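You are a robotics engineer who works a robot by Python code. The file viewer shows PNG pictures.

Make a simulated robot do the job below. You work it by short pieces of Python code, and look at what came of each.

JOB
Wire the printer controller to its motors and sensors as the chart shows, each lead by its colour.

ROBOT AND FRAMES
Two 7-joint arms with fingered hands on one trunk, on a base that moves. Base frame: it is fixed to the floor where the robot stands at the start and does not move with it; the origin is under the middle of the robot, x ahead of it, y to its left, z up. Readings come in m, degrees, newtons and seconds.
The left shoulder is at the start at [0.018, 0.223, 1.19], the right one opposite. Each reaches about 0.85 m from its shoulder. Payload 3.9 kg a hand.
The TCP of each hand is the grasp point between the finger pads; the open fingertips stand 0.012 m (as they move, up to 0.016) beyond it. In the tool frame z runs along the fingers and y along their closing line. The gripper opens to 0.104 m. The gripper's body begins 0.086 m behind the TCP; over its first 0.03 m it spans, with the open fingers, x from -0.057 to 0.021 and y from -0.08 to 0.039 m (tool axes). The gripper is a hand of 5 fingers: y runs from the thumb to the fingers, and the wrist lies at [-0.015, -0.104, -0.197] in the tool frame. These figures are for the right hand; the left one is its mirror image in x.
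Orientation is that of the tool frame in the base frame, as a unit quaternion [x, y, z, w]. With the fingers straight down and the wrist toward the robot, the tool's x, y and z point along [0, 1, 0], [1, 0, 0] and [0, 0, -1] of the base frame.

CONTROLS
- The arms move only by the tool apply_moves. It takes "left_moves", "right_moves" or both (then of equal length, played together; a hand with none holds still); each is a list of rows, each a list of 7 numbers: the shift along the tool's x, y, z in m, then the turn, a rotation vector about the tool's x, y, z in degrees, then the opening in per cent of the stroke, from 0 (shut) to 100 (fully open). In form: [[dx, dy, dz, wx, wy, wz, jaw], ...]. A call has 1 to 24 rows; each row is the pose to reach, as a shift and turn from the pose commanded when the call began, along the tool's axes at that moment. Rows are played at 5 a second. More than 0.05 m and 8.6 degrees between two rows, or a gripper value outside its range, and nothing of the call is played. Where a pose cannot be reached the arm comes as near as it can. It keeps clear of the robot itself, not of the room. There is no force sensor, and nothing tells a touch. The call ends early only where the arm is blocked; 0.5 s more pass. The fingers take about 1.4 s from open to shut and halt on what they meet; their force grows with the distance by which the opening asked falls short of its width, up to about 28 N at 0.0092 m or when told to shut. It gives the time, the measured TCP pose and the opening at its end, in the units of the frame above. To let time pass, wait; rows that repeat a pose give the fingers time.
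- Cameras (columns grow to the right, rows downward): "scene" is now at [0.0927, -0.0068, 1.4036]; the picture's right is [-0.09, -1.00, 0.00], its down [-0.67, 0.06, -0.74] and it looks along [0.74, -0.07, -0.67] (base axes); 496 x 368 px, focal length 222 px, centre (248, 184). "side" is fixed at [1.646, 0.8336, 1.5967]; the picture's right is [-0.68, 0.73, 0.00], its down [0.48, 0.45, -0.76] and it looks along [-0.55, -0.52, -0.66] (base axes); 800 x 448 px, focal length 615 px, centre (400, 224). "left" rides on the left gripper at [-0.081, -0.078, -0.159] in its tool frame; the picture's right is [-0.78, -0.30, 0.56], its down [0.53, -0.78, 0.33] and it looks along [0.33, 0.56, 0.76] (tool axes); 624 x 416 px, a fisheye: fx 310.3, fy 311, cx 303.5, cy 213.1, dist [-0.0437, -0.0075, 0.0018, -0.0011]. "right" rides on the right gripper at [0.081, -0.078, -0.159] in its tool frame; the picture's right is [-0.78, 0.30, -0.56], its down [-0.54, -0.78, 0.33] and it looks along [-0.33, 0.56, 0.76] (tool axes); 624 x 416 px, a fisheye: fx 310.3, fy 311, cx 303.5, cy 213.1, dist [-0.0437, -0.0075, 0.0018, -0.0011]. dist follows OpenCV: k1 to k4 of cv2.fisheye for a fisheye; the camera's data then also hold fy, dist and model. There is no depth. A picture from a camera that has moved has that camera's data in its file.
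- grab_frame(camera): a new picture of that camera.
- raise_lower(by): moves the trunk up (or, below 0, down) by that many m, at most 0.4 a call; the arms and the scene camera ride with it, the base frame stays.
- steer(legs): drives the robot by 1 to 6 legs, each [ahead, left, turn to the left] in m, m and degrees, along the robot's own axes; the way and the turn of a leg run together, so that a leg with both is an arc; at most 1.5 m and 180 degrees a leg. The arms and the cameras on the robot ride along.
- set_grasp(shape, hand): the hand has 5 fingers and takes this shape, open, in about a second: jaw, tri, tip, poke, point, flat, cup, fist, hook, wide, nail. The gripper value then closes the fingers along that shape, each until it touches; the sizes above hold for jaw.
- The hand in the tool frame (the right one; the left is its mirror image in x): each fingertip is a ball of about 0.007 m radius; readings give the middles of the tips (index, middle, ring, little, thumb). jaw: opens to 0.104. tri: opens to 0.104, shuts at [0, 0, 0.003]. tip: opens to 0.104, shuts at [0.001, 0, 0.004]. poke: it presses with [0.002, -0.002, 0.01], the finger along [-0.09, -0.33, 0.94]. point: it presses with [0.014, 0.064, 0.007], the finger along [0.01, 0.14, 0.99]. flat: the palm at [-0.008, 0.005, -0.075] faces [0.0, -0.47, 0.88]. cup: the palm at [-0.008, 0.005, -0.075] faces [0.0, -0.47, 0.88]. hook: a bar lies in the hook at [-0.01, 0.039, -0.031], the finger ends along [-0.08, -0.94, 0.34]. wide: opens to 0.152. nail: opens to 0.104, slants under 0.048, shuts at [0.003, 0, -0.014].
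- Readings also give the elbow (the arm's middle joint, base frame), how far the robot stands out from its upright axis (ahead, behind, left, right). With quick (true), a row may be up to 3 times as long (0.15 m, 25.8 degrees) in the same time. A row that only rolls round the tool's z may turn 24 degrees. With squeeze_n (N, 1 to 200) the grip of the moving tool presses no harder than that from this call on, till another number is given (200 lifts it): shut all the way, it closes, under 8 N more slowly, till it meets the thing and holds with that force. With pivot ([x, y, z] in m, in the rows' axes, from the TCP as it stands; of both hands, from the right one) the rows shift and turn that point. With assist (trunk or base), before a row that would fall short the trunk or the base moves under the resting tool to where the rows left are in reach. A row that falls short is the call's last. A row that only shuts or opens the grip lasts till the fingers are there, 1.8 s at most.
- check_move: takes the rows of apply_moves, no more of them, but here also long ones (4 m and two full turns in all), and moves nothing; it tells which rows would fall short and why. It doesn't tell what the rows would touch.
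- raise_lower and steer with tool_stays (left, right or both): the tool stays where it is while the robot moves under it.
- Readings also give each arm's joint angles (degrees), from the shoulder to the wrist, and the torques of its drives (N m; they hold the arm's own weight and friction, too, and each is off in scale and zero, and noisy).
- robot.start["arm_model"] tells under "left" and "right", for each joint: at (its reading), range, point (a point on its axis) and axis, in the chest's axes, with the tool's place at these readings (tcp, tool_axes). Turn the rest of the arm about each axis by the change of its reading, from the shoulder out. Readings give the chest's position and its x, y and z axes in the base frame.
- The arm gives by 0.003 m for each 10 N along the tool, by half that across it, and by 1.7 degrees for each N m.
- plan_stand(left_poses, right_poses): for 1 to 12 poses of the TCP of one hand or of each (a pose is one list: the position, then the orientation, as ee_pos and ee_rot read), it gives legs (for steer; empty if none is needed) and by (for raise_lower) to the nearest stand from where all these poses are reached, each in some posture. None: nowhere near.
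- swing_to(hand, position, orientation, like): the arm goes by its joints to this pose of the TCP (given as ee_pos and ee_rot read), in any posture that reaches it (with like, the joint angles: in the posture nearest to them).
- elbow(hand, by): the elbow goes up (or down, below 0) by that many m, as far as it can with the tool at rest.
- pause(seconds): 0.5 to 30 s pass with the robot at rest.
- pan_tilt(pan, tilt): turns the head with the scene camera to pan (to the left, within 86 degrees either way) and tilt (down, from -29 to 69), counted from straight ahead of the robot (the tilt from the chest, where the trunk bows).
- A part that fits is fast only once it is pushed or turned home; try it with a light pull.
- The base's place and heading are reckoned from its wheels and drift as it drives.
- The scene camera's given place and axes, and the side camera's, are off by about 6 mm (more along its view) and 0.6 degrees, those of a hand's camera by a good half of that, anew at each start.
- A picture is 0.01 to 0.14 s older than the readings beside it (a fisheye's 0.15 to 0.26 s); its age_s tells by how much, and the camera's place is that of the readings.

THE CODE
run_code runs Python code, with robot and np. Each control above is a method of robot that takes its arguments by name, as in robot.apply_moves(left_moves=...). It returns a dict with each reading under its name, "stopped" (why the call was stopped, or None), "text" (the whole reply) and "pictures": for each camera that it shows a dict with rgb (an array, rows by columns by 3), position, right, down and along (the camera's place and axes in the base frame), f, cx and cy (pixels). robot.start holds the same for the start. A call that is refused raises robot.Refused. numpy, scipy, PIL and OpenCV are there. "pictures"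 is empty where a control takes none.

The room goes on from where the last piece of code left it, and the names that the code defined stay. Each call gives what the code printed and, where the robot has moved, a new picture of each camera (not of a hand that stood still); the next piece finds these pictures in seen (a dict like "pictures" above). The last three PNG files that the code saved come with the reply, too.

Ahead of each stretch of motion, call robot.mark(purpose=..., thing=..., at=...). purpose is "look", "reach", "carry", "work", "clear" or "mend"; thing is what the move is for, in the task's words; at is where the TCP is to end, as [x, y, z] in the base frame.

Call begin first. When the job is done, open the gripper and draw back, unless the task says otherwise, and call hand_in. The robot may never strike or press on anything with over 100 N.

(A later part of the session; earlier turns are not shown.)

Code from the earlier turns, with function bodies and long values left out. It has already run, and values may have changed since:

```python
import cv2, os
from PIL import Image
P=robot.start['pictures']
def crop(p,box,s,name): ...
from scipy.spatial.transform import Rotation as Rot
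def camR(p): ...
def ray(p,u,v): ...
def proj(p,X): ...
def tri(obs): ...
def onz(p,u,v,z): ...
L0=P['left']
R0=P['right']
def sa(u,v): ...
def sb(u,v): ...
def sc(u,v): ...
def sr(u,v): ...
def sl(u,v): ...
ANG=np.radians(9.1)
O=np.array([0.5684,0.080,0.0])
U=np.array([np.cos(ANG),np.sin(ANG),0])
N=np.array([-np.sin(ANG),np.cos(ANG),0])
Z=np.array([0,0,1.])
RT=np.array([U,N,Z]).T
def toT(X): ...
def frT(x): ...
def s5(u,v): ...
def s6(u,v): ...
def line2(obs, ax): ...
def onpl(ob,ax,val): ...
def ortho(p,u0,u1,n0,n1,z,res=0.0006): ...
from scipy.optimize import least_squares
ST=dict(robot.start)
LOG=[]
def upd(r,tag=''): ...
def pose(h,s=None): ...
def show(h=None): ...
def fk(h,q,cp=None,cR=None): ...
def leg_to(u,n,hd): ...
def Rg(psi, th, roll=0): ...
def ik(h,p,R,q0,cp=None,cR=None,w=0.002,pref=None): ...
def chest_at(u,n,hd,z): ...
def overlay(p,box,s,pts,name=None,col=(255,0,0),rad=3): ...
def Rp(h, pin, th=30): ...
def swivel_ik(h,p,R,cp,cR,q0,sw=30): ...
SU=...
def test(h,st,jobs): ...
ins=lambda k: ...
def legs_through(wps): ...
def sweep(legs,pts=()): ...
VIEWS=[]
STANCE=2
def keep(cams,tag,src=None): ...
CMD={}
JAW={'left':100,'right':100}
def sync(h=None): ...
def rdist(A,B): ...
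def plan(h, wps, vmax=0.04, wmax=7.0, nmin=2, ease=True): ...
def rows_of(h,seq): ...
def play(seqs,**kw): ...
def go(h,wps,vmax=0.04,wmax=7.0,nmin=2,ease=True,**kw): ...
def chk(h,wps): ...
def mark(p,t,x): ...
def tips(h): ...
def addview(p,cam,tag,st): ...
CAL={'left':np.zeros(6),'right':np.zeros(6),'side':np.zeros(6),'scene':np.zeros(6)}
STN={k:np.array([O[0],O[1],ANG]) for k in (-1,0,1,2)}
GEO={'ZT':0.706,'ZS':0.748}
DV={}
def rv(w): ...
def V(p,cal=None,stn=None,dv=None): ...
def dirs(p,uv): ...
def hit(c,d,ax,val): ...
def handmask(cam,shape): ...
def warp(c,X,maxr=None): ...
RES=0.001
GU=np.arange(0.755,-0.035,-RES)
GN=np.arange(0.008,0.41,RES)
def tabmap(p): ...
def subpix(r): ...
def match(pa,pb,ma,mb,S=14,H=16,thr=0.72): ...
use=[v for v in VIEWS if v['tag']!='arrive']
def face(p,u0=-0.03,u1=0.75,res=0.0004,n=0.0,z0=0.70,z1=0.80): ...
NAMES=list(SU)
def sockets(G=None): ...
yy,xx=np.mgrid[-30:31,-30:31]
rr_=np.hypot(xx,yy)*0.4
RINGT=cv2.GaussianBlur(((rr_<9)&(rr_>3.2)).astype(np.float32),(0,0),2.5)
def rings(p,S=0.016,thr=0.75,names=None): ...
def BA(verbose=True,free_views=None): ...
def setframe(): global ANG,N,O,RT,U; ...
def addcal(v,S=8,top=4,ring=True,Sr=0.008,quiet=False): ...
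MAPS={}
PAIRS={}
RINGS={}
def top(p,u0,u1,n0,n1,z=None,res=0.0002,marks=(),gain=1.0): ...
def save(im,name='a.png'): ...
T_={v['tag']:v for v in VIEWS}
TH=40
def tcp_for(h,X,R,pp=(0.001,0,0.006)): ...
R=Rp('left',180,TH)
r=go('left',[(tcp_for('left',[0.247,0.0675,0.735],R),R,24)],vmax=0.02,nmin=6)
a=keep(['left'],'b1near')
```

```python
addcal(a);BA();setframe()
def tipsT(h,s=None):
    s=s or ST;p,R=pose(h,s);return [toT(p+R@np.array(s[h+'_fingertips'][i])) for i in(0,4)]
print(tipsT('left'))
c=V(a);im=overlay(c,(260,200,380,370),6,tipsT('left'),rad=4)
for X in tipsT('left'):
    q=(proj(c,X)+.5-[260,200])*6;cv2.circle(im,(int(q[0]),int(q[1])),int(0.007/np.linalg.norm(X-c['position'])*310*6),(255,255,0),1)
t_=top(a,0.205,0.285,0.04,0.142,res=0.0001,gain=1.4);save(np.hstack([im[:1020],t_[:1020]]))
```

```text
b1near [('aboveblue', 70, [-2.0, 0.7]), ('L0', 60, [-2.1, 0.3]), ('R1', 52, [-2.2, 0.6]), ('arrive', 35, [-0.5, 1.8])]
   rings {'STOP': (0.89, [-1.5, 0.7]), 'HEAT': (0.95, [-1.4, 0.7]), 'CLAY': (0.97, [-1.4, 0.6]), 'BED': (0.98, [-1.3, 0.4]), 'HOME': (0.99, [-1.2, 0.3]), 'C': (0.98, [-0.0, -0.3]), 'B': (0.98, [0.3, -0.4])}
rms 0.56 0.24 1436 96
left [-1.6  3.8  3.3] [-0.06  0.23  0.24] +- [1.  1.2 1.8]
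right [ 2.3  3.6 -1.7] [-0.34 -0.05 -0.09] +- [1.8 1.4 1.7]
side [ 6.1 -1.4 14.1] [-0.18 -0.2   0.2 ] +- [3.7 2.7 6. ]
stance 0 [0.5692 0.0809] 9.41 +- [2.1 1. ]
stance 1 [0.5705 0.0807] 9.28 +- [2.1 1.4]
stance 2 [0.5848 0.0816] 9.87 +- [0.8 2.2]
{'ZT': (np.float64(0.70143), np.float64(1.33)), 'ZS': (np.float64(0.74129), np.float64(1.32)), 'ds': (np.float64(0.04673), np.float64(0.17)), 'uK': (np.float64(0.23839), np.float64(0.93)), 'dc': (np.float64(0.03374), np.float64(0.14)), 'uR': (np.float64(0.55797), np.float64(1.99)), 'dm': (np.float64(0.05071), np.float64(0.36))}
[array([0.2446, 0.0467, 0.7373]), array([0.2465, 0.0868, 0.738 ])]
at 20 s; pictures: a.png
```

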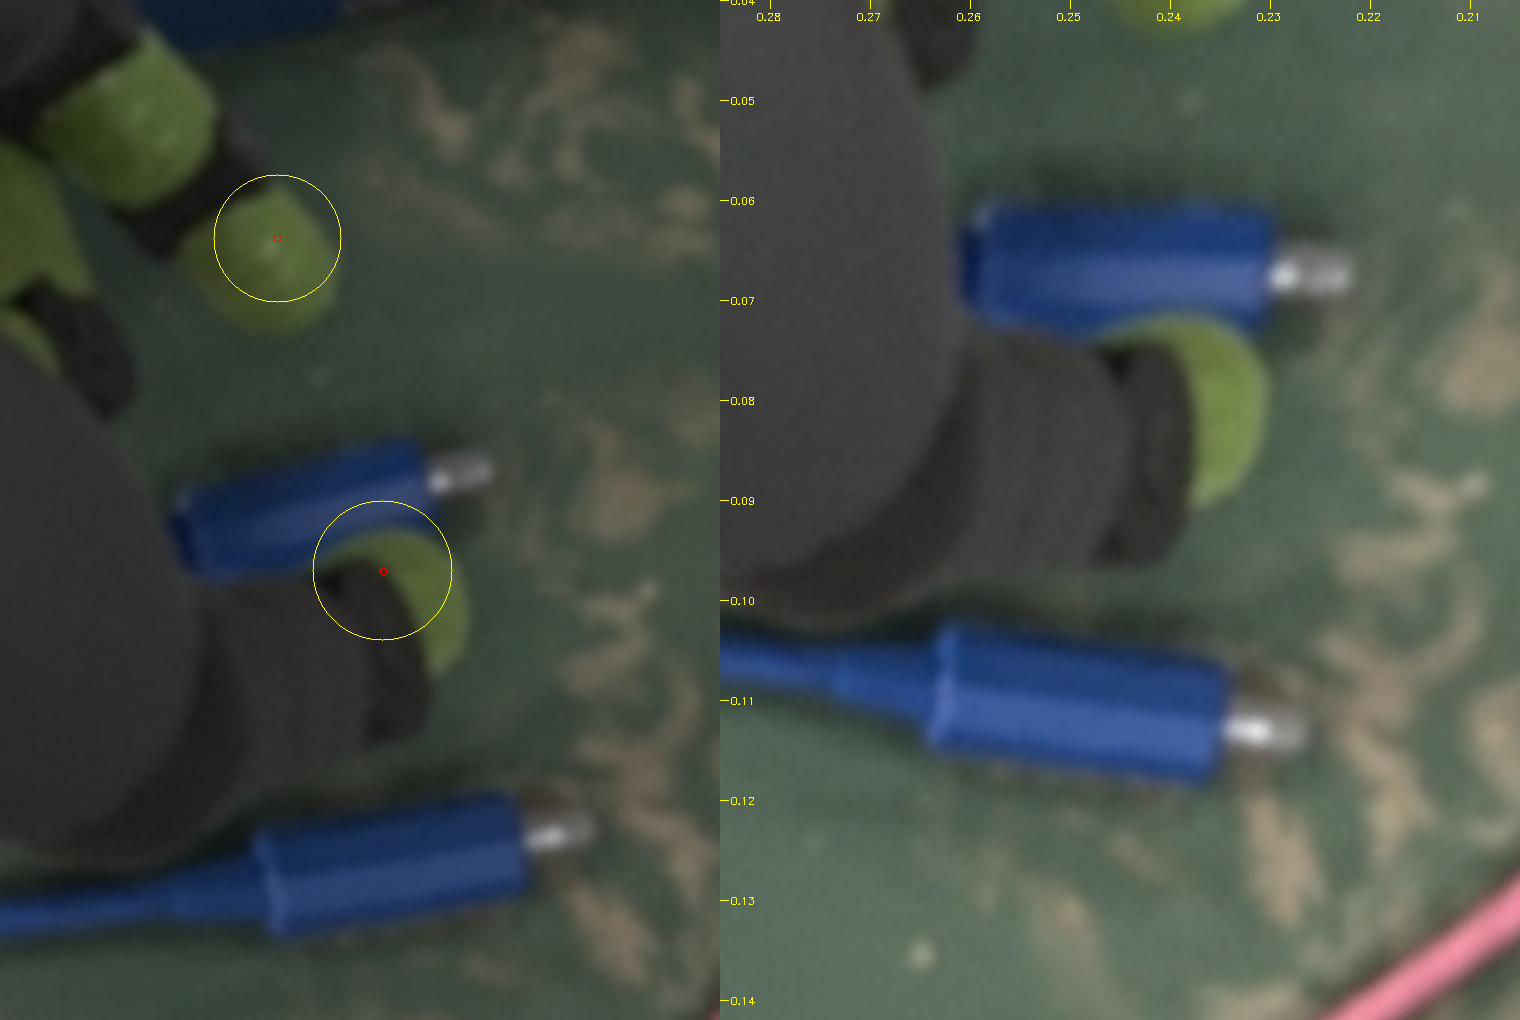

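```python
def camtool(p,s,h):
    t,R=pose(h,s);return R.T@(p['position']-t),np.degrees(Rot.from_matrix(R.T@camR(p)).as_rotvec())
for v in VIEWS:
    if 'st' in v: print(v['tag'],*camtool(v,v['st'],'left'),'fk-read',((fk('left',v['st']['left_joint angles'],np.array(v['st']['chest position']),np.array(v['st']['chest axes']).T)[0]-v['st']['left_ee_pos'])*1000).round(1),'DV',(DV.get(v['id'],np.zeros(6))*1000).round(1))
print('L0',*camtool(L0,robot.start,'left'));print('R0',*camtool(R0,robot.start,'right'))
for t,r in LOG: print(t,r['time_s'],r['right_ee_pos'],r['right_ee_rot'],r['robot x, y, heading'],r['chest position'],r['right_fingertips'][0],r['right_fingertips'][4])
for i in range(2):
    g=robot.grab_frame(camera='left');print(g['text'],g['pictures']['left']['position'],g['pictures']['left']['along'],np.abs(g['pictures']['left']['rgb'].astype(float)-a['rgb']).mean())
print(a['position'],a['along'])
```

```text
arrive [-0.082  -0.0777 -0.1589] [ -38.5431  -38.6235 -143.4821] fk-read [-0.7 -0.2 -0.4] DV [ 0.5  0.6  0.6 -3.2 -0.4 -1.6]
arrive2 [-0.0816 -0.078  -0.1587] [ -38.5492  -38.5744 -143.5569] fk-read [-0.2 -0.6  2.1] DV [ 0.3  0.2  0.6 -1.1 -0.1 -0.5]
aboveblue [-0.0808 -0.0785 -0.1581] [ -38.653   -38.5517 -143.7751] fk-read [-0.3 -0.4  1.6] DV [ 0.3 -0.1 -0.4  2.6  1.1  2. ]
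b1near [-0.081  -0.0786 -0.1582] [ -38.7812  -38.4625 -143.5771] fk-read [-0.1 -1.4  0.4] DV [-0.2  0.   0.6  0.4 -0.9  0. ]
L0 [-0.0807 -0.0784 -0.159 ] [ -38.547   -38.5789 -143.6538]
R0 [ 0.0822 -0.0784 -0.1584] [-38.6971  38.5811 143.6074]
steer1 1.9 [0.4216, 0.0448, 0.87] [0.584, 0.811, -0.001, 0.001] [0.0568, 0.107, 18.6] [0.0373, 0.1007, 1.1906] [0.0063, 0.0579, 0.0022] [0.0005, -0.0589, 0.0023]
nail 2.8 [0.4212, 0.0422, 0.8689] [0.584, 0.811, -0.001, 0.001] [0.0569, 0.107, 18.6] [0.0369, 0.0992, 1.1888] [0.0011, 0.0585, 0.0031] [0.0005, -0.0589, 0.0023]
steer2 9.8 [0.2577, 0.5725, 0.8701] [0.984, -0.179, -0.002, 0.0] [0.5372, 0.8139, -110.7] [0.5453, 0.8333, 1.1899] [0.0009, 0.0577, 0.0019] [0.0, -0.0601, 0.0023]
 11.4 [0.2576, 0.5725, 0.8701] [0.984, -0.179, -0.002, 0.0] [0.537, 0.8141, -110.7] [0.5433, 0.8326, 1.1891] [0.0009, 0.0577, 0.0019] [0.0, -0.0601, 0.0023]
 12.3 [0.2576, 0.5725, 0.8701] [0.984, -0.179, -0.002, 0.0] [0.537, 0.814, -110.7] [0.5433, 0.8327, 1.1891] [0.0009, 0.0577, 0.0019] [0.0, -0.0601, 0.0023]
 14.3 [0.259, 0.5728, 0.7553] [0.983, -0.179, 0.006, -0.035] [0.537, 0.814, -110.7] [0.5356, 0.8108, 1.1] [0.0009, 0.0577, 0.0019] [0.0, -0.0601, 0.0023]
move 16.4 [0.2576, 0.5735, 0.7544] [0.983, -0.179, 0.006, -0.035] [0.537, 0.814, -110.7] [0.5355, 0.8098, 1.0987] [0.0009, 0.0577, 0.0019] [0.0, -0.0601, 0.0023]
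 17.4 [0.2576, 0.5735, 0.7544] [0.983, -0.179, 0.006, -0.035] [0.537, 0.814, -110.7] [0.5355, 0.8098, 1.0986] [0.0009, 0.0577, 0.0019] [0.0, -0.0601, 0.0023]
move 20.2 [0.2577, 0.5736, 0.7543] [0.983, -0.179, 0.006, -0.035] [0.537, 0.814, -110.7] [0.5355, 0.8098, 1.0986] [0.0009, 0.0577, 0.0019] [0.0, -0.0601, 0.0023]
taken [0.8435 0.2735 0.9137] [-0.1306 -0.588  -0.7982] 9.117819280078896
taken [0.8435 0.2735 0.9137] [-0.1306 -0.588  -0.7982] 4.118661653517423
[0.8435 0.2735 0.9137] [-0.1306 -0.588  -0.7982]
at 20 s; pictures: none, as the robot has not moved
```

```python
def avg(cam,n=4):
    ps=[robot.grab_frame(camera=cam)['pictures'][cam] for _ in range(n)];p=dict(ps[-1]);p['rgb']=np.clip(np.mean([q['rgb'].astype(np.float32) for q in ps],0)+.5,0,255).astype(np.uint8)
    return p,[round(float(q['rgb'].mean()),1) for q in ps]
b,ms=avg('left',3);print(ms,a['rgb'].mean())
for nm,box in [('idx',(285,220,325,262)),('thumb',(312,280,345,325)),('K',(275,165,315,200)),('pink',(435,220,505,295)),('plug2',(295,325,365,362))]:
    x0,y0,x1,y1=box;g1=a['rgb'].mean(-1).astype(np.float32);g2=b['rgb'].mean(-1).astype(np.float32)
    s=subpix(cv2.matchTemplate(g2[y0-5:y1+5,x0-5:x1+5],g1[y0:y1,x0:x1],cv2.TM_CCOEFF_NORMED));print(nm,np.round(s,2)-[5,5,0])
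r=robot.check_move(left_moves=[[0,0,0,0,0,0,24]]);print(r['text'],toT(np.array(r['left fingertips at the last pose, as now bent (base frame)'])))
for k,m in PAIRS.items():
    Xi=hit(V(VIEWS[k[0]]),m[0],2,GEO['ZT']);Xj=hit(V(VIEWS[k[1]]),m[1],2,GEO['ZT']);e=np.linalg.norm(Xi-Xj,axis=1)*1000
    print(VIEWS[k[0]]['tag'],VIEWS[k[1]]['tag'],len(e),np.median(e).round(2),e.max().round(2))
```

```text
[63.9, 61.1, 67.1] 70.0501469017094
idx [0.01 0.   1.  ]
thumb [-0.01  0.01  1.  ]
K [ 0.01 -0.01  1.  ]
pink [0. 0. 1.]
plug2 [0. 0. 1.]
every row is in reach
left fingertips at the last pose, as now bent (base frame): [[0.82, 0.169, 0.735], [0.855, 0.199, 0.769], [0.872, 0.205, 0.765], [0.885, 0.209, 0.763], [0.814, 0.21, 0.737]] [[0.2467 0.0458 0.735 ]
 [0.2863 0.0693 0.769 ]
 [0.3041 0.0723 0.765 ]
 [0.3176 0.074  0.763 ]
 [0.2478 0.0872 0.737 ]]
arrive aboveblue 39 0.19 0.4
aboveblue side0 8 0.16 0.34
arrive side0 4 0.34 0.41
aboveblue L0 60 0.09 0.36
arrive L0 31 0.19 0.42
side0 L0 7 0.14 1.01
arrive L1 63 0.17 0.45
aboveblue L1 38 0.13 0.57
side0 L1 36 0.19 0.77
L0 L1 25 0.13 0.36
aboveblue R1 58 0.13 0.53
L0 R1 52 0.11 0.3
arrive R1 43 0.19 0.33
L1 R1 37 0.1 0.57
aboveblue b1near 70 0.17 0.77
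L0 b1near 60 0.2 0.85
R1 b1near 52 0.21 0.63
arrive b1near 35 1.7 2.29
at 20 s; pictures: scene, side
```

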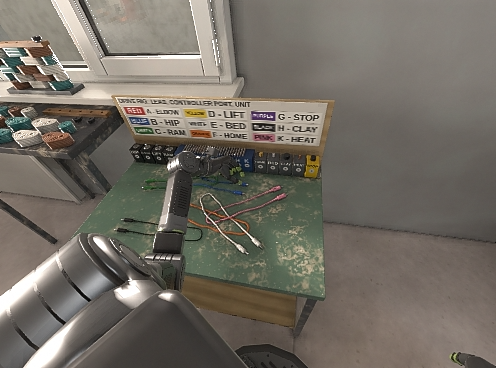

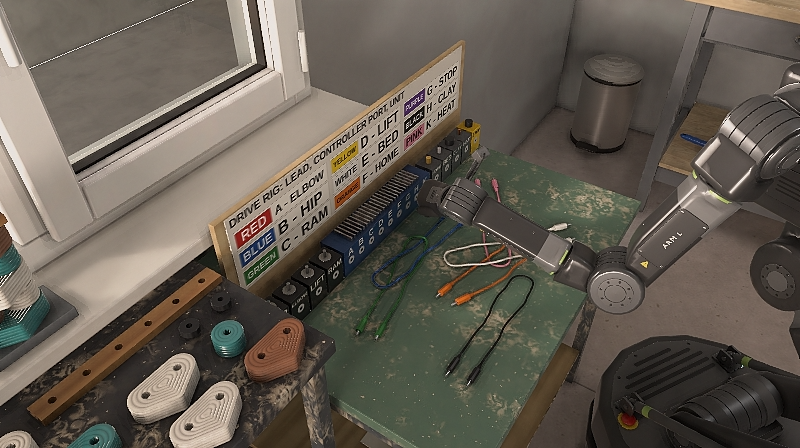

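```python
_tabmap=tabmap
def tabmap(p): return (*_tabmap(p)[:2],V(p))
def match(pa,pb,ma,mb,S=14,H=16,thr=0.72):
    ga,ka,ca=ma;gb,kb,cb=mb;A=[];B=[];za,zb=ca['zt'],cb['zt']
    for y in range(H+S,ga.shape[0]-H-S,20):
        for x in range(H+S,ga.shape[1]-H-S,20):
            if not(ka[y,x] and kb[y,x]): continue
            if ka[y-H:y+H+1,x-H:x+H+1].mean()<0.97 or kb[y-H:y+H+1,x-H:x+H+1].mean()<0.9: continue
            t=ga[y-H:y+H+1,x-H:x+H+1]
            if t.std()<0.018: continue
            s=subpix(cv2.matchTemplate(gb[y-H-S:y+H+S+1,x-H-S:x+H+S+1],t,cv2.TM_CCOEFF_NORMED))
            if s is None or s[2]<thr: continue
            A.append([GU[x],GN[y],za]);B.append([GU[x]-(s[0]-S)*RES,GN[y]+(s[1]-S)*RES,zb])
    if len(A)<3: return None
    A=np.array(A);B=np.array(B);da,db=dirs(pa,proj(ca,A)),dirs(pb,proj(cb,B))
    return da,db,np.median(hit(V(pb),db,2,GEO['ZT'])-hit(V(pa),da,2,GEO['ZT']),0)
def tabmap(p):
    c=V(p);c['zt']=GEO['ZT'];return (*_tabmap(p)[:2],c)
MAPS={};PAIRS={};RINGS={}
for v in VIEWS:
    if v['tag'] not in('arrive2',): addcal(v,top=5,quiet=True)
BA();setframe()
for i,d in DV.items(): print(VIEWS[i]['tag'],(d*1000).round(1))
c=V(a)
for X in toT(np.array(r['left fingertips at the last pose, as now bent (base frame)']))[[0,4]]: print(X,proj(c,X))
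for X in tipsT('left'): print(X,proj(c,X))
```

```text
rms 0.21 0.19 1516 96
left [-1.7  3.7  3.1] [-0.04  0.21  0.24] +- [1.  1.2 1.8]
right [ 2.2  3.5 -1.8] [-0.34 -0.02 -0.07] +- [1.8 1.4 1.7]
side [ 4.1 -1.7 13.6] [-0.19 -0.12  0.19] +- [3.6 2.7 6. ]
stance 0 [0.5692 0.0809] 9.38 +- [2.1 1. ]
stance 1 [0.5706 0.0808] 9.22 +- [2.1 1.4]
stance 2 [0.5848 0.0816] 9.85 +- [0.8 2.2]
{'ZT': (np.float64(0.7017), np.float64(1.33)), 'ZS': (np.float64(0.74155), np.float64(1.31)), 'ds': (np.float64(0.04674), np.float64(0.17)), 'uK': (np.float64(0.2385), np.float64(0.93)), 'dc': (np.float64(0.03377), np.float64(0.14)), 'uR': (np.float64(0.55827), np.float64(1.98)), 'dm': (np.float64(0.05073), np.float64(0.35))}
arrive2 [ 0.3  0.2  0.6 -1.1 -0.1 -0.5]
aboveblue [ 0.3 -0.2 -0.3  2.3  1.3  1.6]
L0 [-0.1 -0.1 -0.1 -0.6  0.4  0.6]
L1 [-0.5 -0.3 -0.5  0.5 -0.  -0.8]
R1 [ 0.   0.1 -0.  -0.5 -0.  -0.1]
arrive [ 0.4  0.5  0.5 -3.  -0.5 -1.7]
b1near [-0.2  0.1  0.5  0.7 -0.9  0.6]
[0.2467 0.0459 0.735 ] [302.2757 240.9493]
[0.2478 0.0873 0.737 ] [321.5569 296.6268]
[0.2446 0.0468 0.7373] [305.9088 239.4845]
[0.2465 0.0869 0.738 ] [323.5456 294.7894]
at 20 s; pictures: none, as the robot has not moved
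```

```python
def rel(h,d): return CMD[h][0]+RT@np.array(d,float)
R=CMD['left'][1];p=rel('left',[0.0,-0.002,-0.029])
mark('reach','blue lead, first plug',p)
seq=plan('left',[(p,R,24)],vmax=0.012);r=play({'left':seq});print(r['left_fingertips'][0],r['left_fingertips'][4],tipsT('left'),r['left_joint torques'])
a0=keep(['left'],'b1down')
r=play({'left':[(p,R,0)]},squeeze_n=20);print(r['left_fingertips'][0],r['left_fingertips'][4],tipsT('left'),r['left_joint torques'])
a=keep(['left'],'b1shut')
def cr(p,box,s,gain=1.3): return np.clip(np.array(Image.fromarray(p['rgb']).crop(box).resize((int((box[2]-box[0])*s),int((box[3]-box[1])*s)),Image.LANCZOS))*gain,0,255).astype(np.uint8)
save(np.hstack([cr(v,(260,205,380,335),6) for v in(a0,a)]))
```

```text
left T [0.2508 0.0638 0.7121] err mm [ 0.3 -0.2  2.1] deg 0.21 w 0.0233 t 21.6
[-0.0002, 0.0189, 0.0035] [-0.0014, -0.0204, 0.0027] [array([0.2484, 0.0448, 0.7096]), array([0.248 , 0.0842, 0.7109])] [7.74, 8.39, 1.75, 5.68, 0.25, 0.44, -0.29]
 left T [0.251  0.0635 0.7124] err mm [ 0.6 -0.4  2.4] deg 0.21 w 0.0029 t 22.6
[-0.001, 0.0111, 0.0051] [-0.0004, -0.0137, 0.0031] [array([0.247 , 0.0524, 0.7092]), array([0.2487, 0.0772, 0.7102])] [6.97, 8.42, 1.4, 5.53, 0.24, 0.25, -0.28]
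at 23 s; pictures: scene, left, side, a.png
```

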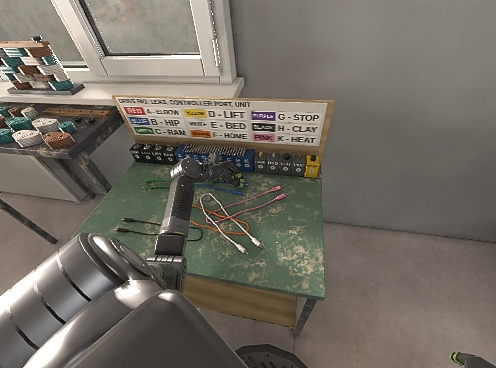

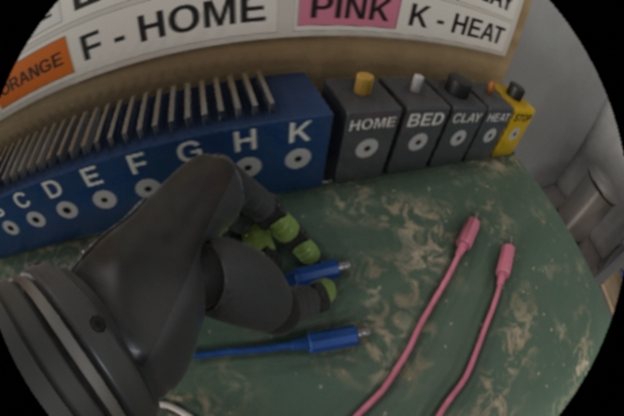

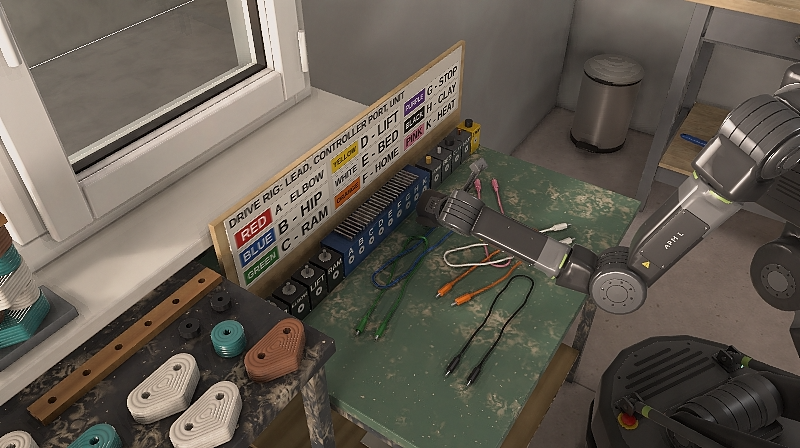

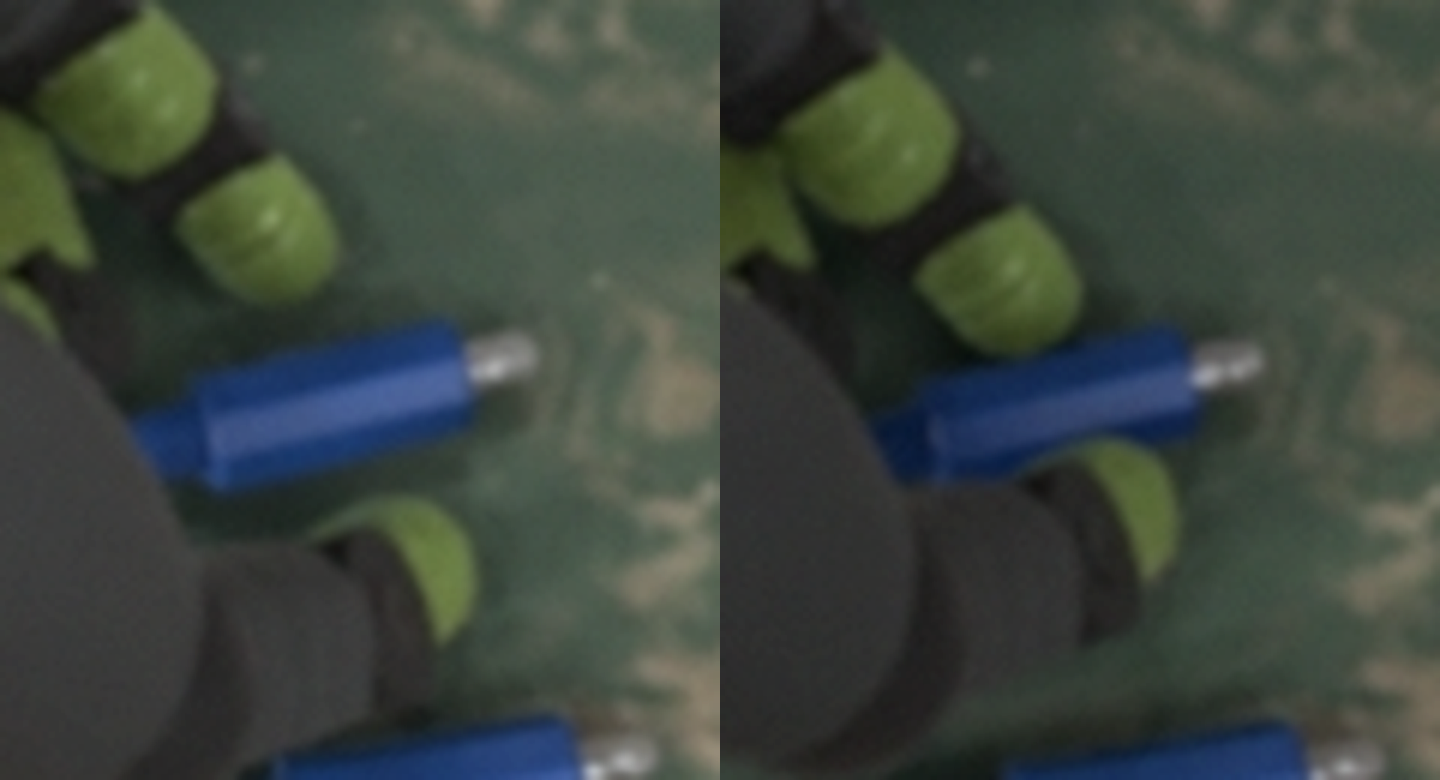

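```python
ref=a
SK=sockets();R1_=Rp('left',-90,TH)
w=[(rel('left',[0.003,0.004,0.03]),CMD['left'][1],0),(tcp_for('left',[0.37,0.10,0.765],Rp('left',225,TH)),Rp('left',225,TH),0),(tcp_for('left',SK['B']+[0,0.06,0],R1_),R1_,0)]
chk('left',w);mark('carry','blue lead, first plug to port B',w[-1][0])
r=go('left',w,vmax=0.03);show('left');print(r['left_fingertips'][0],r['left_fingertips'][4])
a=keep(['left'],'Bstand')
save(np.hstack([cr(v,(280,190,430,335),5) for v in(ref,a)]))
```

```text
every row is in reach
 left T [0.4739 0.0646 0.7465] err mm [-1. -0.  1.] deg 0.08 w 0.0001 t 26.5
left T [0.4739 0.0646 0.7465] w 0.0001 q [16.9, 12.5, 46.4, 97.4, -26.4, -68.7, 86.3] elb [0.2824 0.4727 0.7866]
base [0.0781 0.7298] -120.5 chest [0.0764 0.7282 1.0994] stop None t 26.5
[-0.0038, -0.0115, -0.0022] [0.0057, 0.0063, -0.0018]
at 27 s; pictures: scene, left, side, a.png
```

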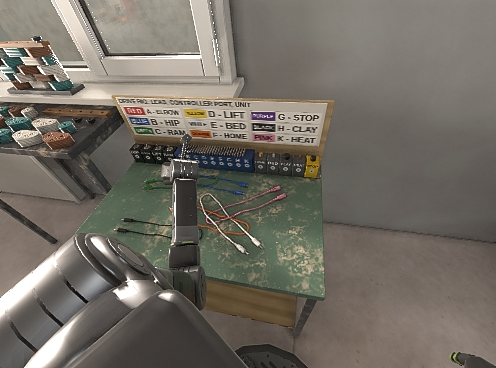

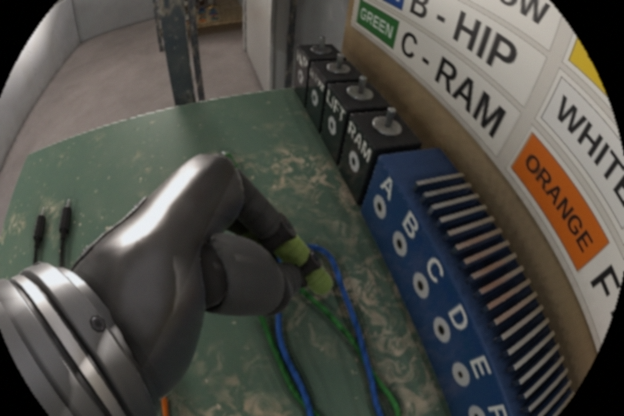

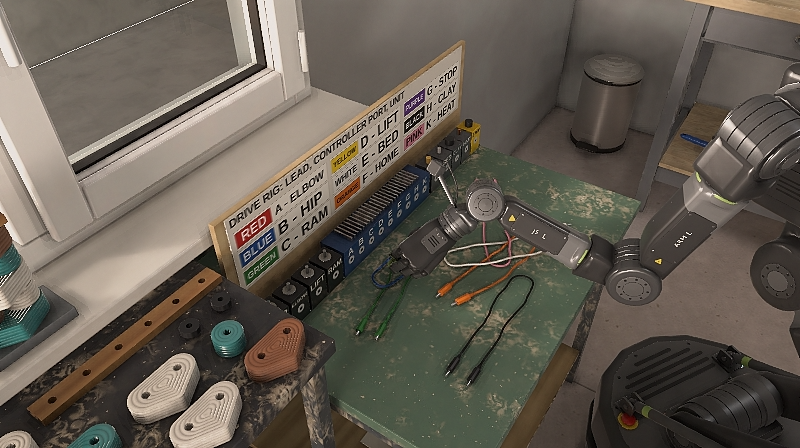

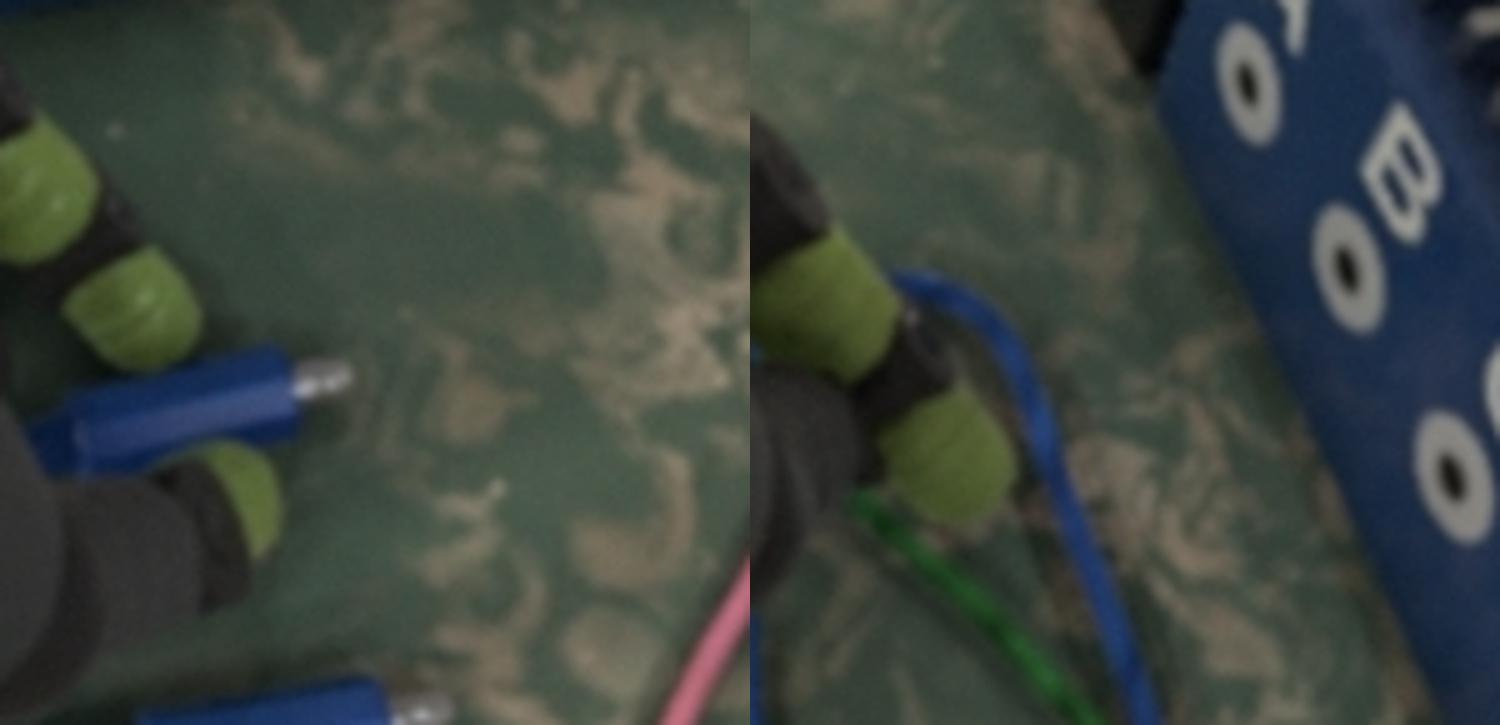

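```python
for v in (a0,ref,a): addcal(v)
BA();setframe()
for i,d in DV.items(): print(VIEWS[i]['tag'],(d*1000).round(1))
for v in (T_['aboveblue'],VIEWS[8],a0,ref,a):
    c=V(v);print(v['tag'],[ (X.round(4),proj(c,X).round(1)) for X in tipsT('left',v['st'])])
for t,r in LOG[-5:]: print(t,r['left_joint torques'],r['left_gripper_width'])
s=robot.grab_frame(camera='side')['pictures']['side'];crop(s,(410,190,500,250),10,'a.png')
```

```text
b1down [('aboveblue', 62, [1.9, -0.4]), ('b1near', 59, [1.9, -0.4]), ('L0', 55, [2.0, -0.3]), ('R1', 48, [2.0, -0.4])]
   rings {'STOP': (0.9, [2.4, -0.5]), 'HEAT': (0.97, [2.1, -0.4]), 'CLAY': (0.98, [1.8, -0.7]), 'BED': (0.98, [1.6, -0.9]), 'HOME': (0.98, [1.4, -1.1]), 'K': (0.98, [1.2, -1.2]), 'E': (0.98, [0.9, -1.8]), 'D': (0.99, [0.8, -1.9]), 'C': (0.98, [0.7, -2.1]), 'B': (0.97, [0.7, -2.2])}
b1shut [('aboveblue', 62, [1.1, 0.1]), ('b1down', 59, [-0.8, 0.4]), ('b1near', 59, [1.1, 0.1]), ('L0', 56, [1.2, 0.1])]
   rings {'STOP': (0.91, [1.1, -0.4]), 'HEAT': (0.97, [0.9, -0.4]), 'CLAY': (0.98, [0.9, -0.6]), 'BED': (0.98, [0.9, -0.8]), 'HOME': (0.99, [0.8, -1.0]), 'K': (0.98, [0.8, -1.2]), 'E': (0.98, [0.9, -1.8]), 'D': (0.98, [1.0, -1.9]), 'C': (0.98, [1.0, -2.0]), 'B': (0.97, [1.1, -2.1])}
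Bstand [('side0', 27, [-2.6, -3.2])]
   rings {'E': (0.98, [-1.7, 4.3]), 'D': (0.99, [-2.6, 4.2]), 'C': (0.99, [-3.3, 4.2]), 'B': (0.99, [-4.1, 4.1]), 'A': (0.99, [-4.9, 4.1]), 'RAM': (0.97, [-6.2, 4.0]), 'LIFT': (0.95, [-7.3, 3.8])}
rms 0.24 0.23 2490 177
left [-1.9  2.1  5.4] [-0.02  0.17  0.31] +- [0.3 0.6 0.8]
right [2.7 3.  0. ] [-0.37 -0.01 -0.02] +- [1.4 0.9 0.9]
side [0.2 3.  7.5] [-0.15 -0.09  0.21] +- [2.8 1.7 3. ]
stance 0 [0.5723 0.0806] 9.36 +- [0.9 0.8]
stance 1 [0.5732 0.0802] 9.19 +- [1.2 1. ]
stance 2 [0.5842 0.0779] 9.85 +- [0.6 0.9]
{'ZT': (np.float64(0.69929), np.float64(0.87)), 'ZS': (np.float64(0.73927), np.float64(0.85)), 'ds': (np.float64(0.04695), np.float64(0.09)), 'uK': (np.float64(0.23957), np.float64(0.46)), 'dc': (np.float64(0.0339), np.float64(0.07)), 'uR': (np.float64(0.56054), np.float64(1.07)), 'dm': (np.float64(0.05099), np.float64(0.24))}
arrive2 [ 0.3  0.2  0.6 -1.1 -0.1 -0.5]
aboveblue [ 0.  -0.1 -0.2  2.5  1.5  0.8]
L0 [-0.1 -0.1 -0.2 -0.8  0.9  0.2]
L1 [-0.5 -0.3 -0.6  0.6  0.5 -1. ]
R1 [ 0.   0.1  0.  -0.6 -0.  -0. ]
arrive [ 0.5  0.6  0.5 -3.5 -0.1 -2.1]
b1near [-1.   0.4  0.9  0.6  0.1 -0.4]
b1down [ 0.7 -0.3 -0.6  0.8 -1.1  1.6]
b1shut [ 0.4 -0.4  0.   0.4 -1.2  1.4]
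Bstand [-0.1  0.2  0.3 -0.7 -0.3 -0.1]
aboveblue [(array([0.2346, 0.0541, 0.804 ]), array([287.9, 228.9])), (array([0.2363, 0.0946, 0.8055]), array([306.3, 288.7]))]
b1near [(array([0.2459, 0.0503, 0.7373]), array([307.5, 241.8])), (array([0.2478, 0.0904, 0.738 ]), array([325.5, 298.1]))]
b1down [(array([0.2497, 0.0483, 0.7096]), array([301.1, 244.9])), (array([0.2493, 0.0876, 0.7109]), array([321.8, 298.7]))]
b1shut [(array([0.2483, 0.0559, 0.7092]), array([307.6, 255.3])), (array([0.25  , 0.0807, 0.7102]), array([317.8, 290. ]))]
Bstand [(array([0.4637, 0.0666, 0.7506]), array([318.2, 278.9])), (array([0.4815, 0.0736, 0.7442]), array([297.1, 261. ]))]
 [9.26, 8.35, 2.62, 6.4, 0.42, 0.75, -0.16] 0.0964
move [8.59, 9.38, 1.96, 7.14, 0.67, 0.54, -0.16] 0.0227
move [7.74, 8.39, 1.75, 5.68, 0.25, 0.44, -0.29] 0.0233
move [6.97, 8.42, 1.4, 5.53, 0.24, 0.25, -0.28] 0.0029
move [7.81, 8.22, 0.55, 7.45, -0.48, 0.76, -0.2] 0.0001
at 27 s; pictures: a.png
```

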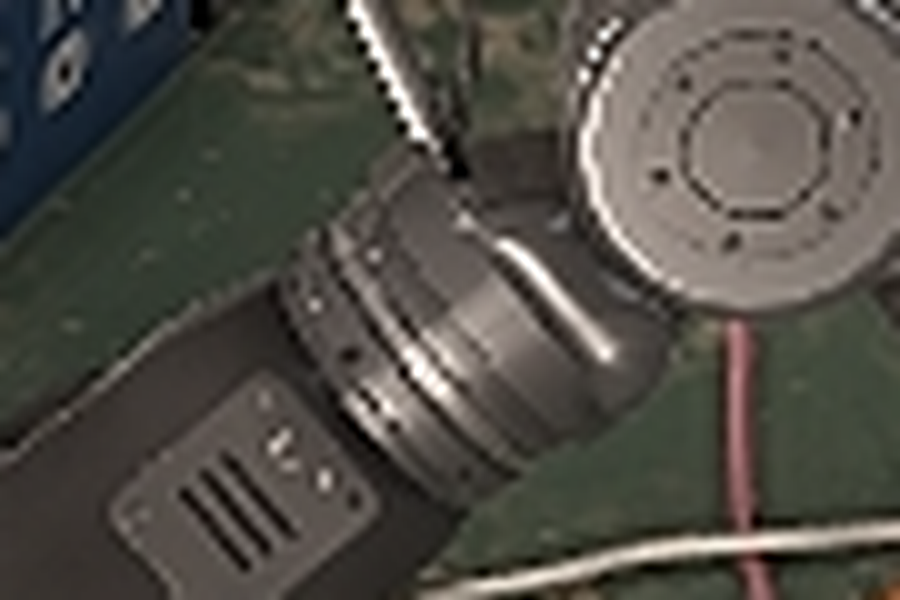

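```python
from scipy.optimize import minimize
from scipy.ndimage import map_coordinates, gaussian_filter
PL,PR,PIN=0.0285,0.0061,0.008
def plugfit(p,c0,ang,zc=None,span=0.004,draw=True):
    # centre (u,n) and pin angle of a plug lying on the table
    zc=GEO['ZT']+0.006 if zc is None else zc;c=V(p);rgb=np.log(gaussian_filter(p['rgb'].astype(np.float32),(0.5,0.5,0))+10)
    def smp(x,S,W):
        a_=np.radians(x[2]);d=np.array([np.cos(a_),np.sin(a_),0]);C=np.array([x[0]/1000,x[1]/1000,zc])
        e=np.cross(d,C-c['position']);e/=np.linalg.norm(e)
        q=proj(c,C+S[:,None]*d+W[:,None]*e)
        return np.stack([map_coordinates(rgb[...,k],[q[:,1],q[:,0]],order=1,mode='nearest') for k in range(3)],1)
    s=np.linspace(-PL/2+.002,PL/2-.002,12);px=np.linalg.norm(np.array([*c0,zc])-c['position'])/c['f'];g=max(0.0009,px*1.1)
    Si=np.r_[s,s,[PL/2-g]*4,[-PL/2+g]*2];Wi=np.r_[[PR-g]*12,[-PR+g]*12,-.0045,-.0035,.0035,.0045,-.0052,.0052]
    So=np.r_[s,s,[PL/2+g]*4,[-PL/2-g]*2];Wo=np.r_[[PR+g]*12,[-PR-g]*12,-.0045,-.0035,.0035,.0045,-.0052,.0052];wt=np.r_[[1]*24,[2]*4,[2]*2]
    x=np.array([c0[0]*1000,c0[1]*1000,ang],float)
    for it in range(2):
        ss,ww=np.meshgrid(s[2:-2],[-.003,0,.003]);fg=smp(x,ss.ravel(),ww.ravel());ss,ww=np.meshgrid(s,[-.014,-.011,.011,.014]);bg=smp(x,ss.ravel(),ww.ravel())
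        mf,mb=np.median(fg,0),np.median(bg,0);w_=np.linalg.solve(np.cov(fg.T)+np.cov(bg.T)+1e-3*np.eye(3),mf-mb);w_/=w_@(mf-mb)
        L=lambda v:np.clip((v-mb)@w_,-.1,1.1)
        f=lambda x:-np.average(L(smp(x,Si,Wi))-L(smp(x,So,Wo)),weights=wt)
        if it==0:
            gs=np.arange(-span,span+1e-6,0.001)*1000;x=min((x+[i,j,k] for i in gs for j in gs for k in(-10,-5,0,5,10)),key=f)
        r=minimize(f,x,method='Nelder-Mead',options=dict(initial_simplex=x+np.r_[np.zeros((1,3)),np.diag([.7,.7,2])],xatol=.02,fatol=1e-5));x=r.x
    C=np.array([x[0]/1000,x[1]/1000,zc]);a_=np.radians(x[2]);d=np.array([np.cos(a_),np.sin(a_),0]);e=np.cross(Z,d)
    im=top(p,C[0]-.035,C[0]+.035,C[1]-.035,C[1]+.035,z=zc,res=0.00015,gain=1.4,marks=[C,C+d*(PL/2+PIN)]+[C+d*PL/2*i+e*PR*j for i in(-1,1) for j in(-1,1)])[:466,:466]
    print(' plug',C,'pin',round(x[2],1),'score',round(-r.fun,2));return C,x[2],im
f1=plugfit(a0,(0.246,0.069),180);f2=plugfit(ref,(0.251,0.113),172);f3=plugfit(T_['arrive'],(0.251,0.113),172)
save(np.hstack([f1[2],f2[2],f3[2]]))
g1=VIEWS[8]['rgb'].mean(-1).astype(np.float32);g2=a0['rgb'].mean(-1).astype(np.float32)
for nm,box in [('idx',(285,222,312,250)),('thumb',(312,296,338,320))]:
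    x0,y0,x1,y1=box;s=subpix(cv2.matchTemplate(g2[y0-5:y1+5,x0-5:x1+5],g1[y0:y1,x0:x1],cv2.TM_CCOEFF_NORMED));print(nm,np.round(s,2)-[5,5,0])
```

```text
plug [0.2456 0.0674 0.7053] pin 178.9 score 0.53
 plug [0.2499 0.1111 0.7053] pin 172.4 score 0.65
 plug [0.2529 0.1102 0.7053] pin 173.1 score 0.47
idx [ 0.12 -0.03  0.94]
thumb [ 0.67 -0.9   0.95]
at 27 s; pictures: a.png
```

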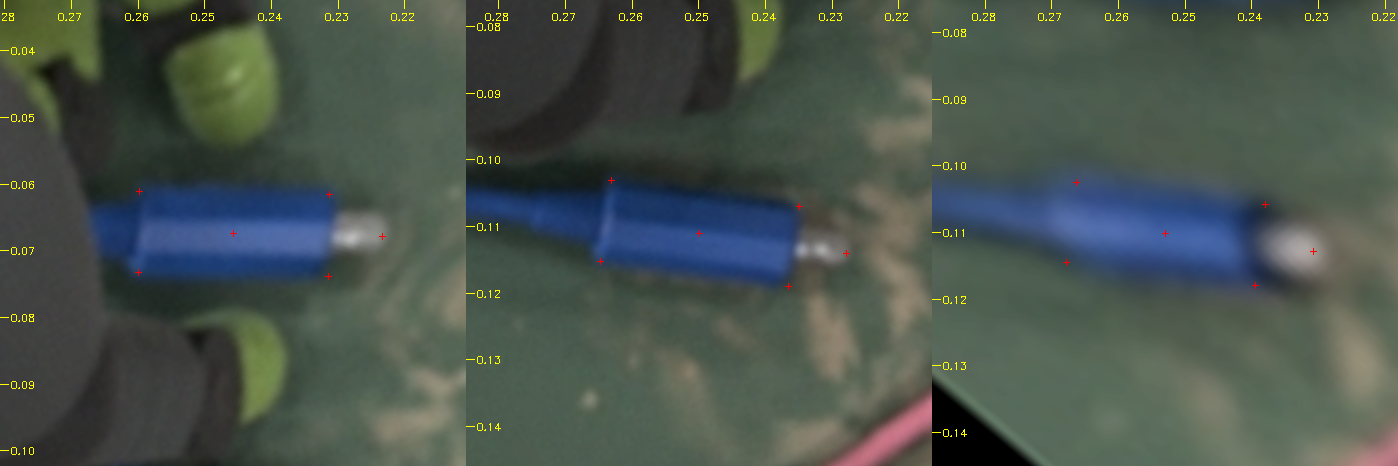

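```python
PP=(0.0005,-0.001,0.004)
def tcp_for(h,X,R,pp=None):
    pp=np.array(PP if pp is None else pp,float)*([-1,1,1] if h=='left' else 1);return frT(X)-R@pp
C,ang=f2[:2];d=np.array([np.cos(np.radians(ang)),np.sin(np.radians(ang)),0]);R=Rp('left',ang,TH)
G=C-d*0.002
w=[(tcp_for('left',[0.37,0.115,0.765],Rp('left',222,TH)),Rp('left',222,TH),26),(tcp_for('left',G+[0.004,0,0.035],R),R,26),(tcp_for('left',G+[0,0,0.012],R),R,24)]
mark('mend','blue lead, first plug',tcp_for('left',G,R))
r=go('left',w);print(tipsT('left'),r['left_joint torques'])
a1=keep(['left'],'b2near')
r=go('left',[(tcp_for('left',G+[0,0,-0.002],R),R,24)],nmin=2);print(toT(CMD['left'][0]),tipsT('left'),r['left_fingertips'][0],r['left_fingertips'][4],r['left_joint torques'])
a2=keep(['left'],'b2down')
def shift(pa,pb,box,S=6):
    x0,y0,x1,y1=box;g1=pa['rgb'].astype(np.float32);g2=pb['rgb'].astype(np.float32)
    s=subpix(cv2.matchTemplate(g2[y0-S:y1+S,x0-S:x1+S],g1[y0:y1,x0:x1],cv2.TM_CCOEFF_NORMED));return None if s is None else np.round(s,2)-[S,S,0]
print(shift(a1,a2,(285,222,312,250)),shift(a1,a2,(312,296,338,320)))
save(np.hstack([cr(v,(260,205,380,335),6) for v in(a1,a2)]))
```

```text
left T [0.253  0.1093 0.7207] err mm [-1.7 -0.2  0.7] deg 0.21 w 0.0253 t 30.5
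[array([0.2477, 0.0898, 0.7175]), array([0.2536, 0.1299, 0.7184])] [6.12, 9.78, 4.24, 6.6, 0.54, 0.7, -0.17]
 left T [0.2552 0.1094 0.7118] err mm [ 0.6 -0.   5.8] deg 0.41 w 0.0256 t 31.4
[0.2546 0.1095 0.706 ] [array([0.2493, 0.0906, 0.7095]), array([0.2552, 0.1295, 0.7094])] [-0.001, 0.0194, 0.004] [-0.0006, -0.0199, 0.0035] [2.57, 8.21, 2.81, 3.32, -0.38, -0.12, -0.43]
[ 0.38 -0.15  0.91] [ 1.4  -1.26  0.98]
at 31 s; pictures: scene, left, side, a.png
```

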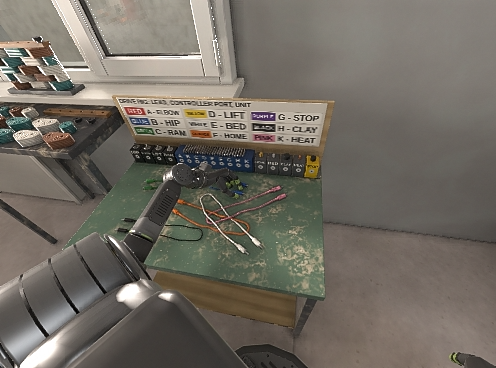

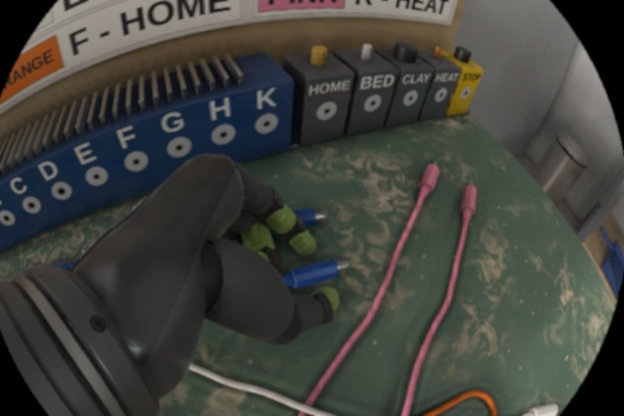

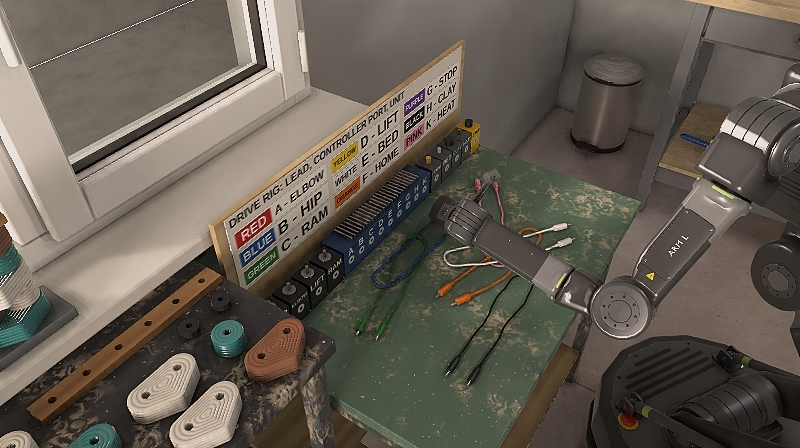

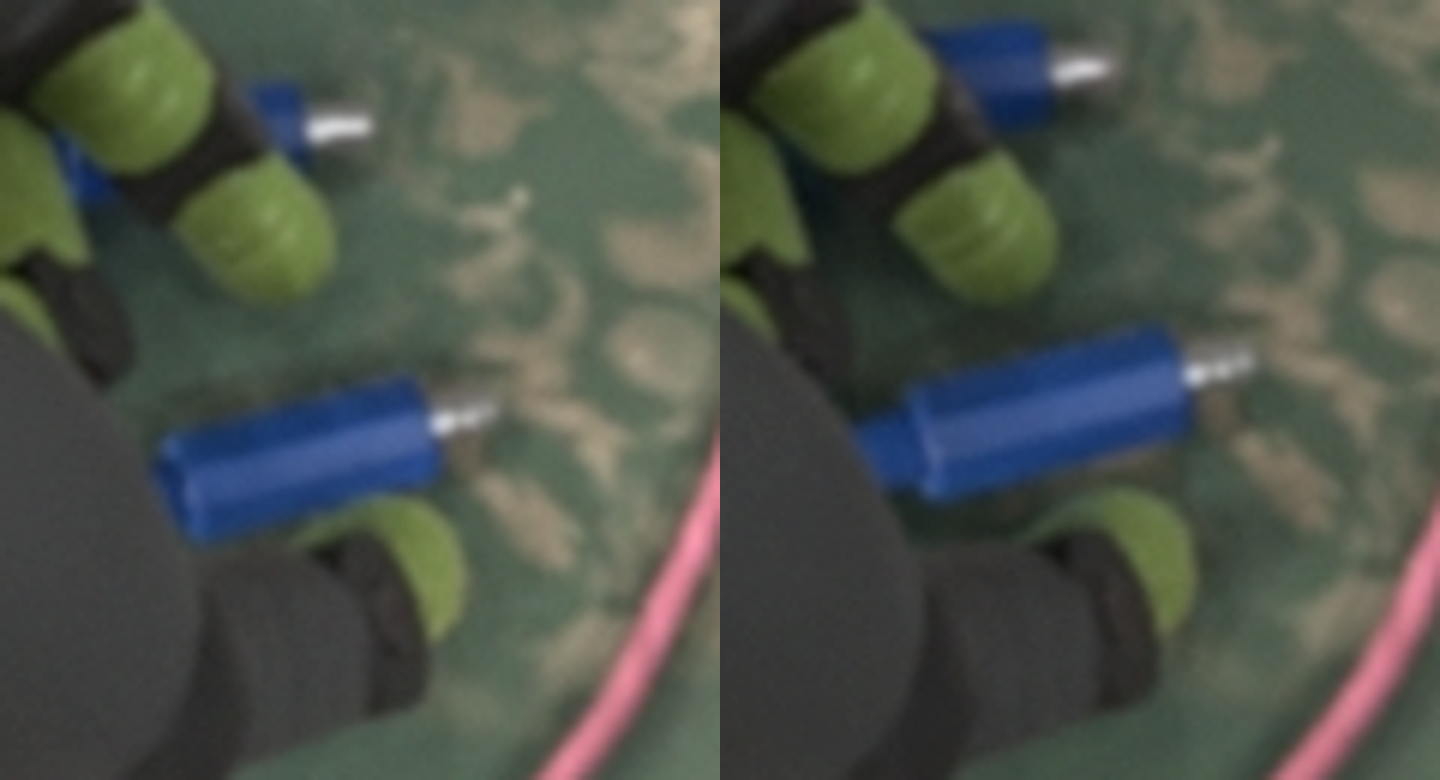

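```python
rr,_=avg('right',4)
i1=cr(rr,(238,325,298,378),11,1.0)[:580];i2=cr(rr,(298,168,358,221),11,1.0)[:580]
i3=cr(T_['aboveblue'],(285,272,345,325),11,1.6)[:580];i4=cr(T_['aboveblue'],(250,195,310,248),11,1.6)[:580]
save(np.vstack([np.hstack([i1,i2]),np.hstack([i3,i4])]))
save(np.hstack([cr(L0,(315,330,375,383),11,1.6)[:580],cr(P['right'],(238,325,298,378),11,1.0)[:580]]),'b.png')
```

```text
at 31 s; pictures: a.png, b.png
```

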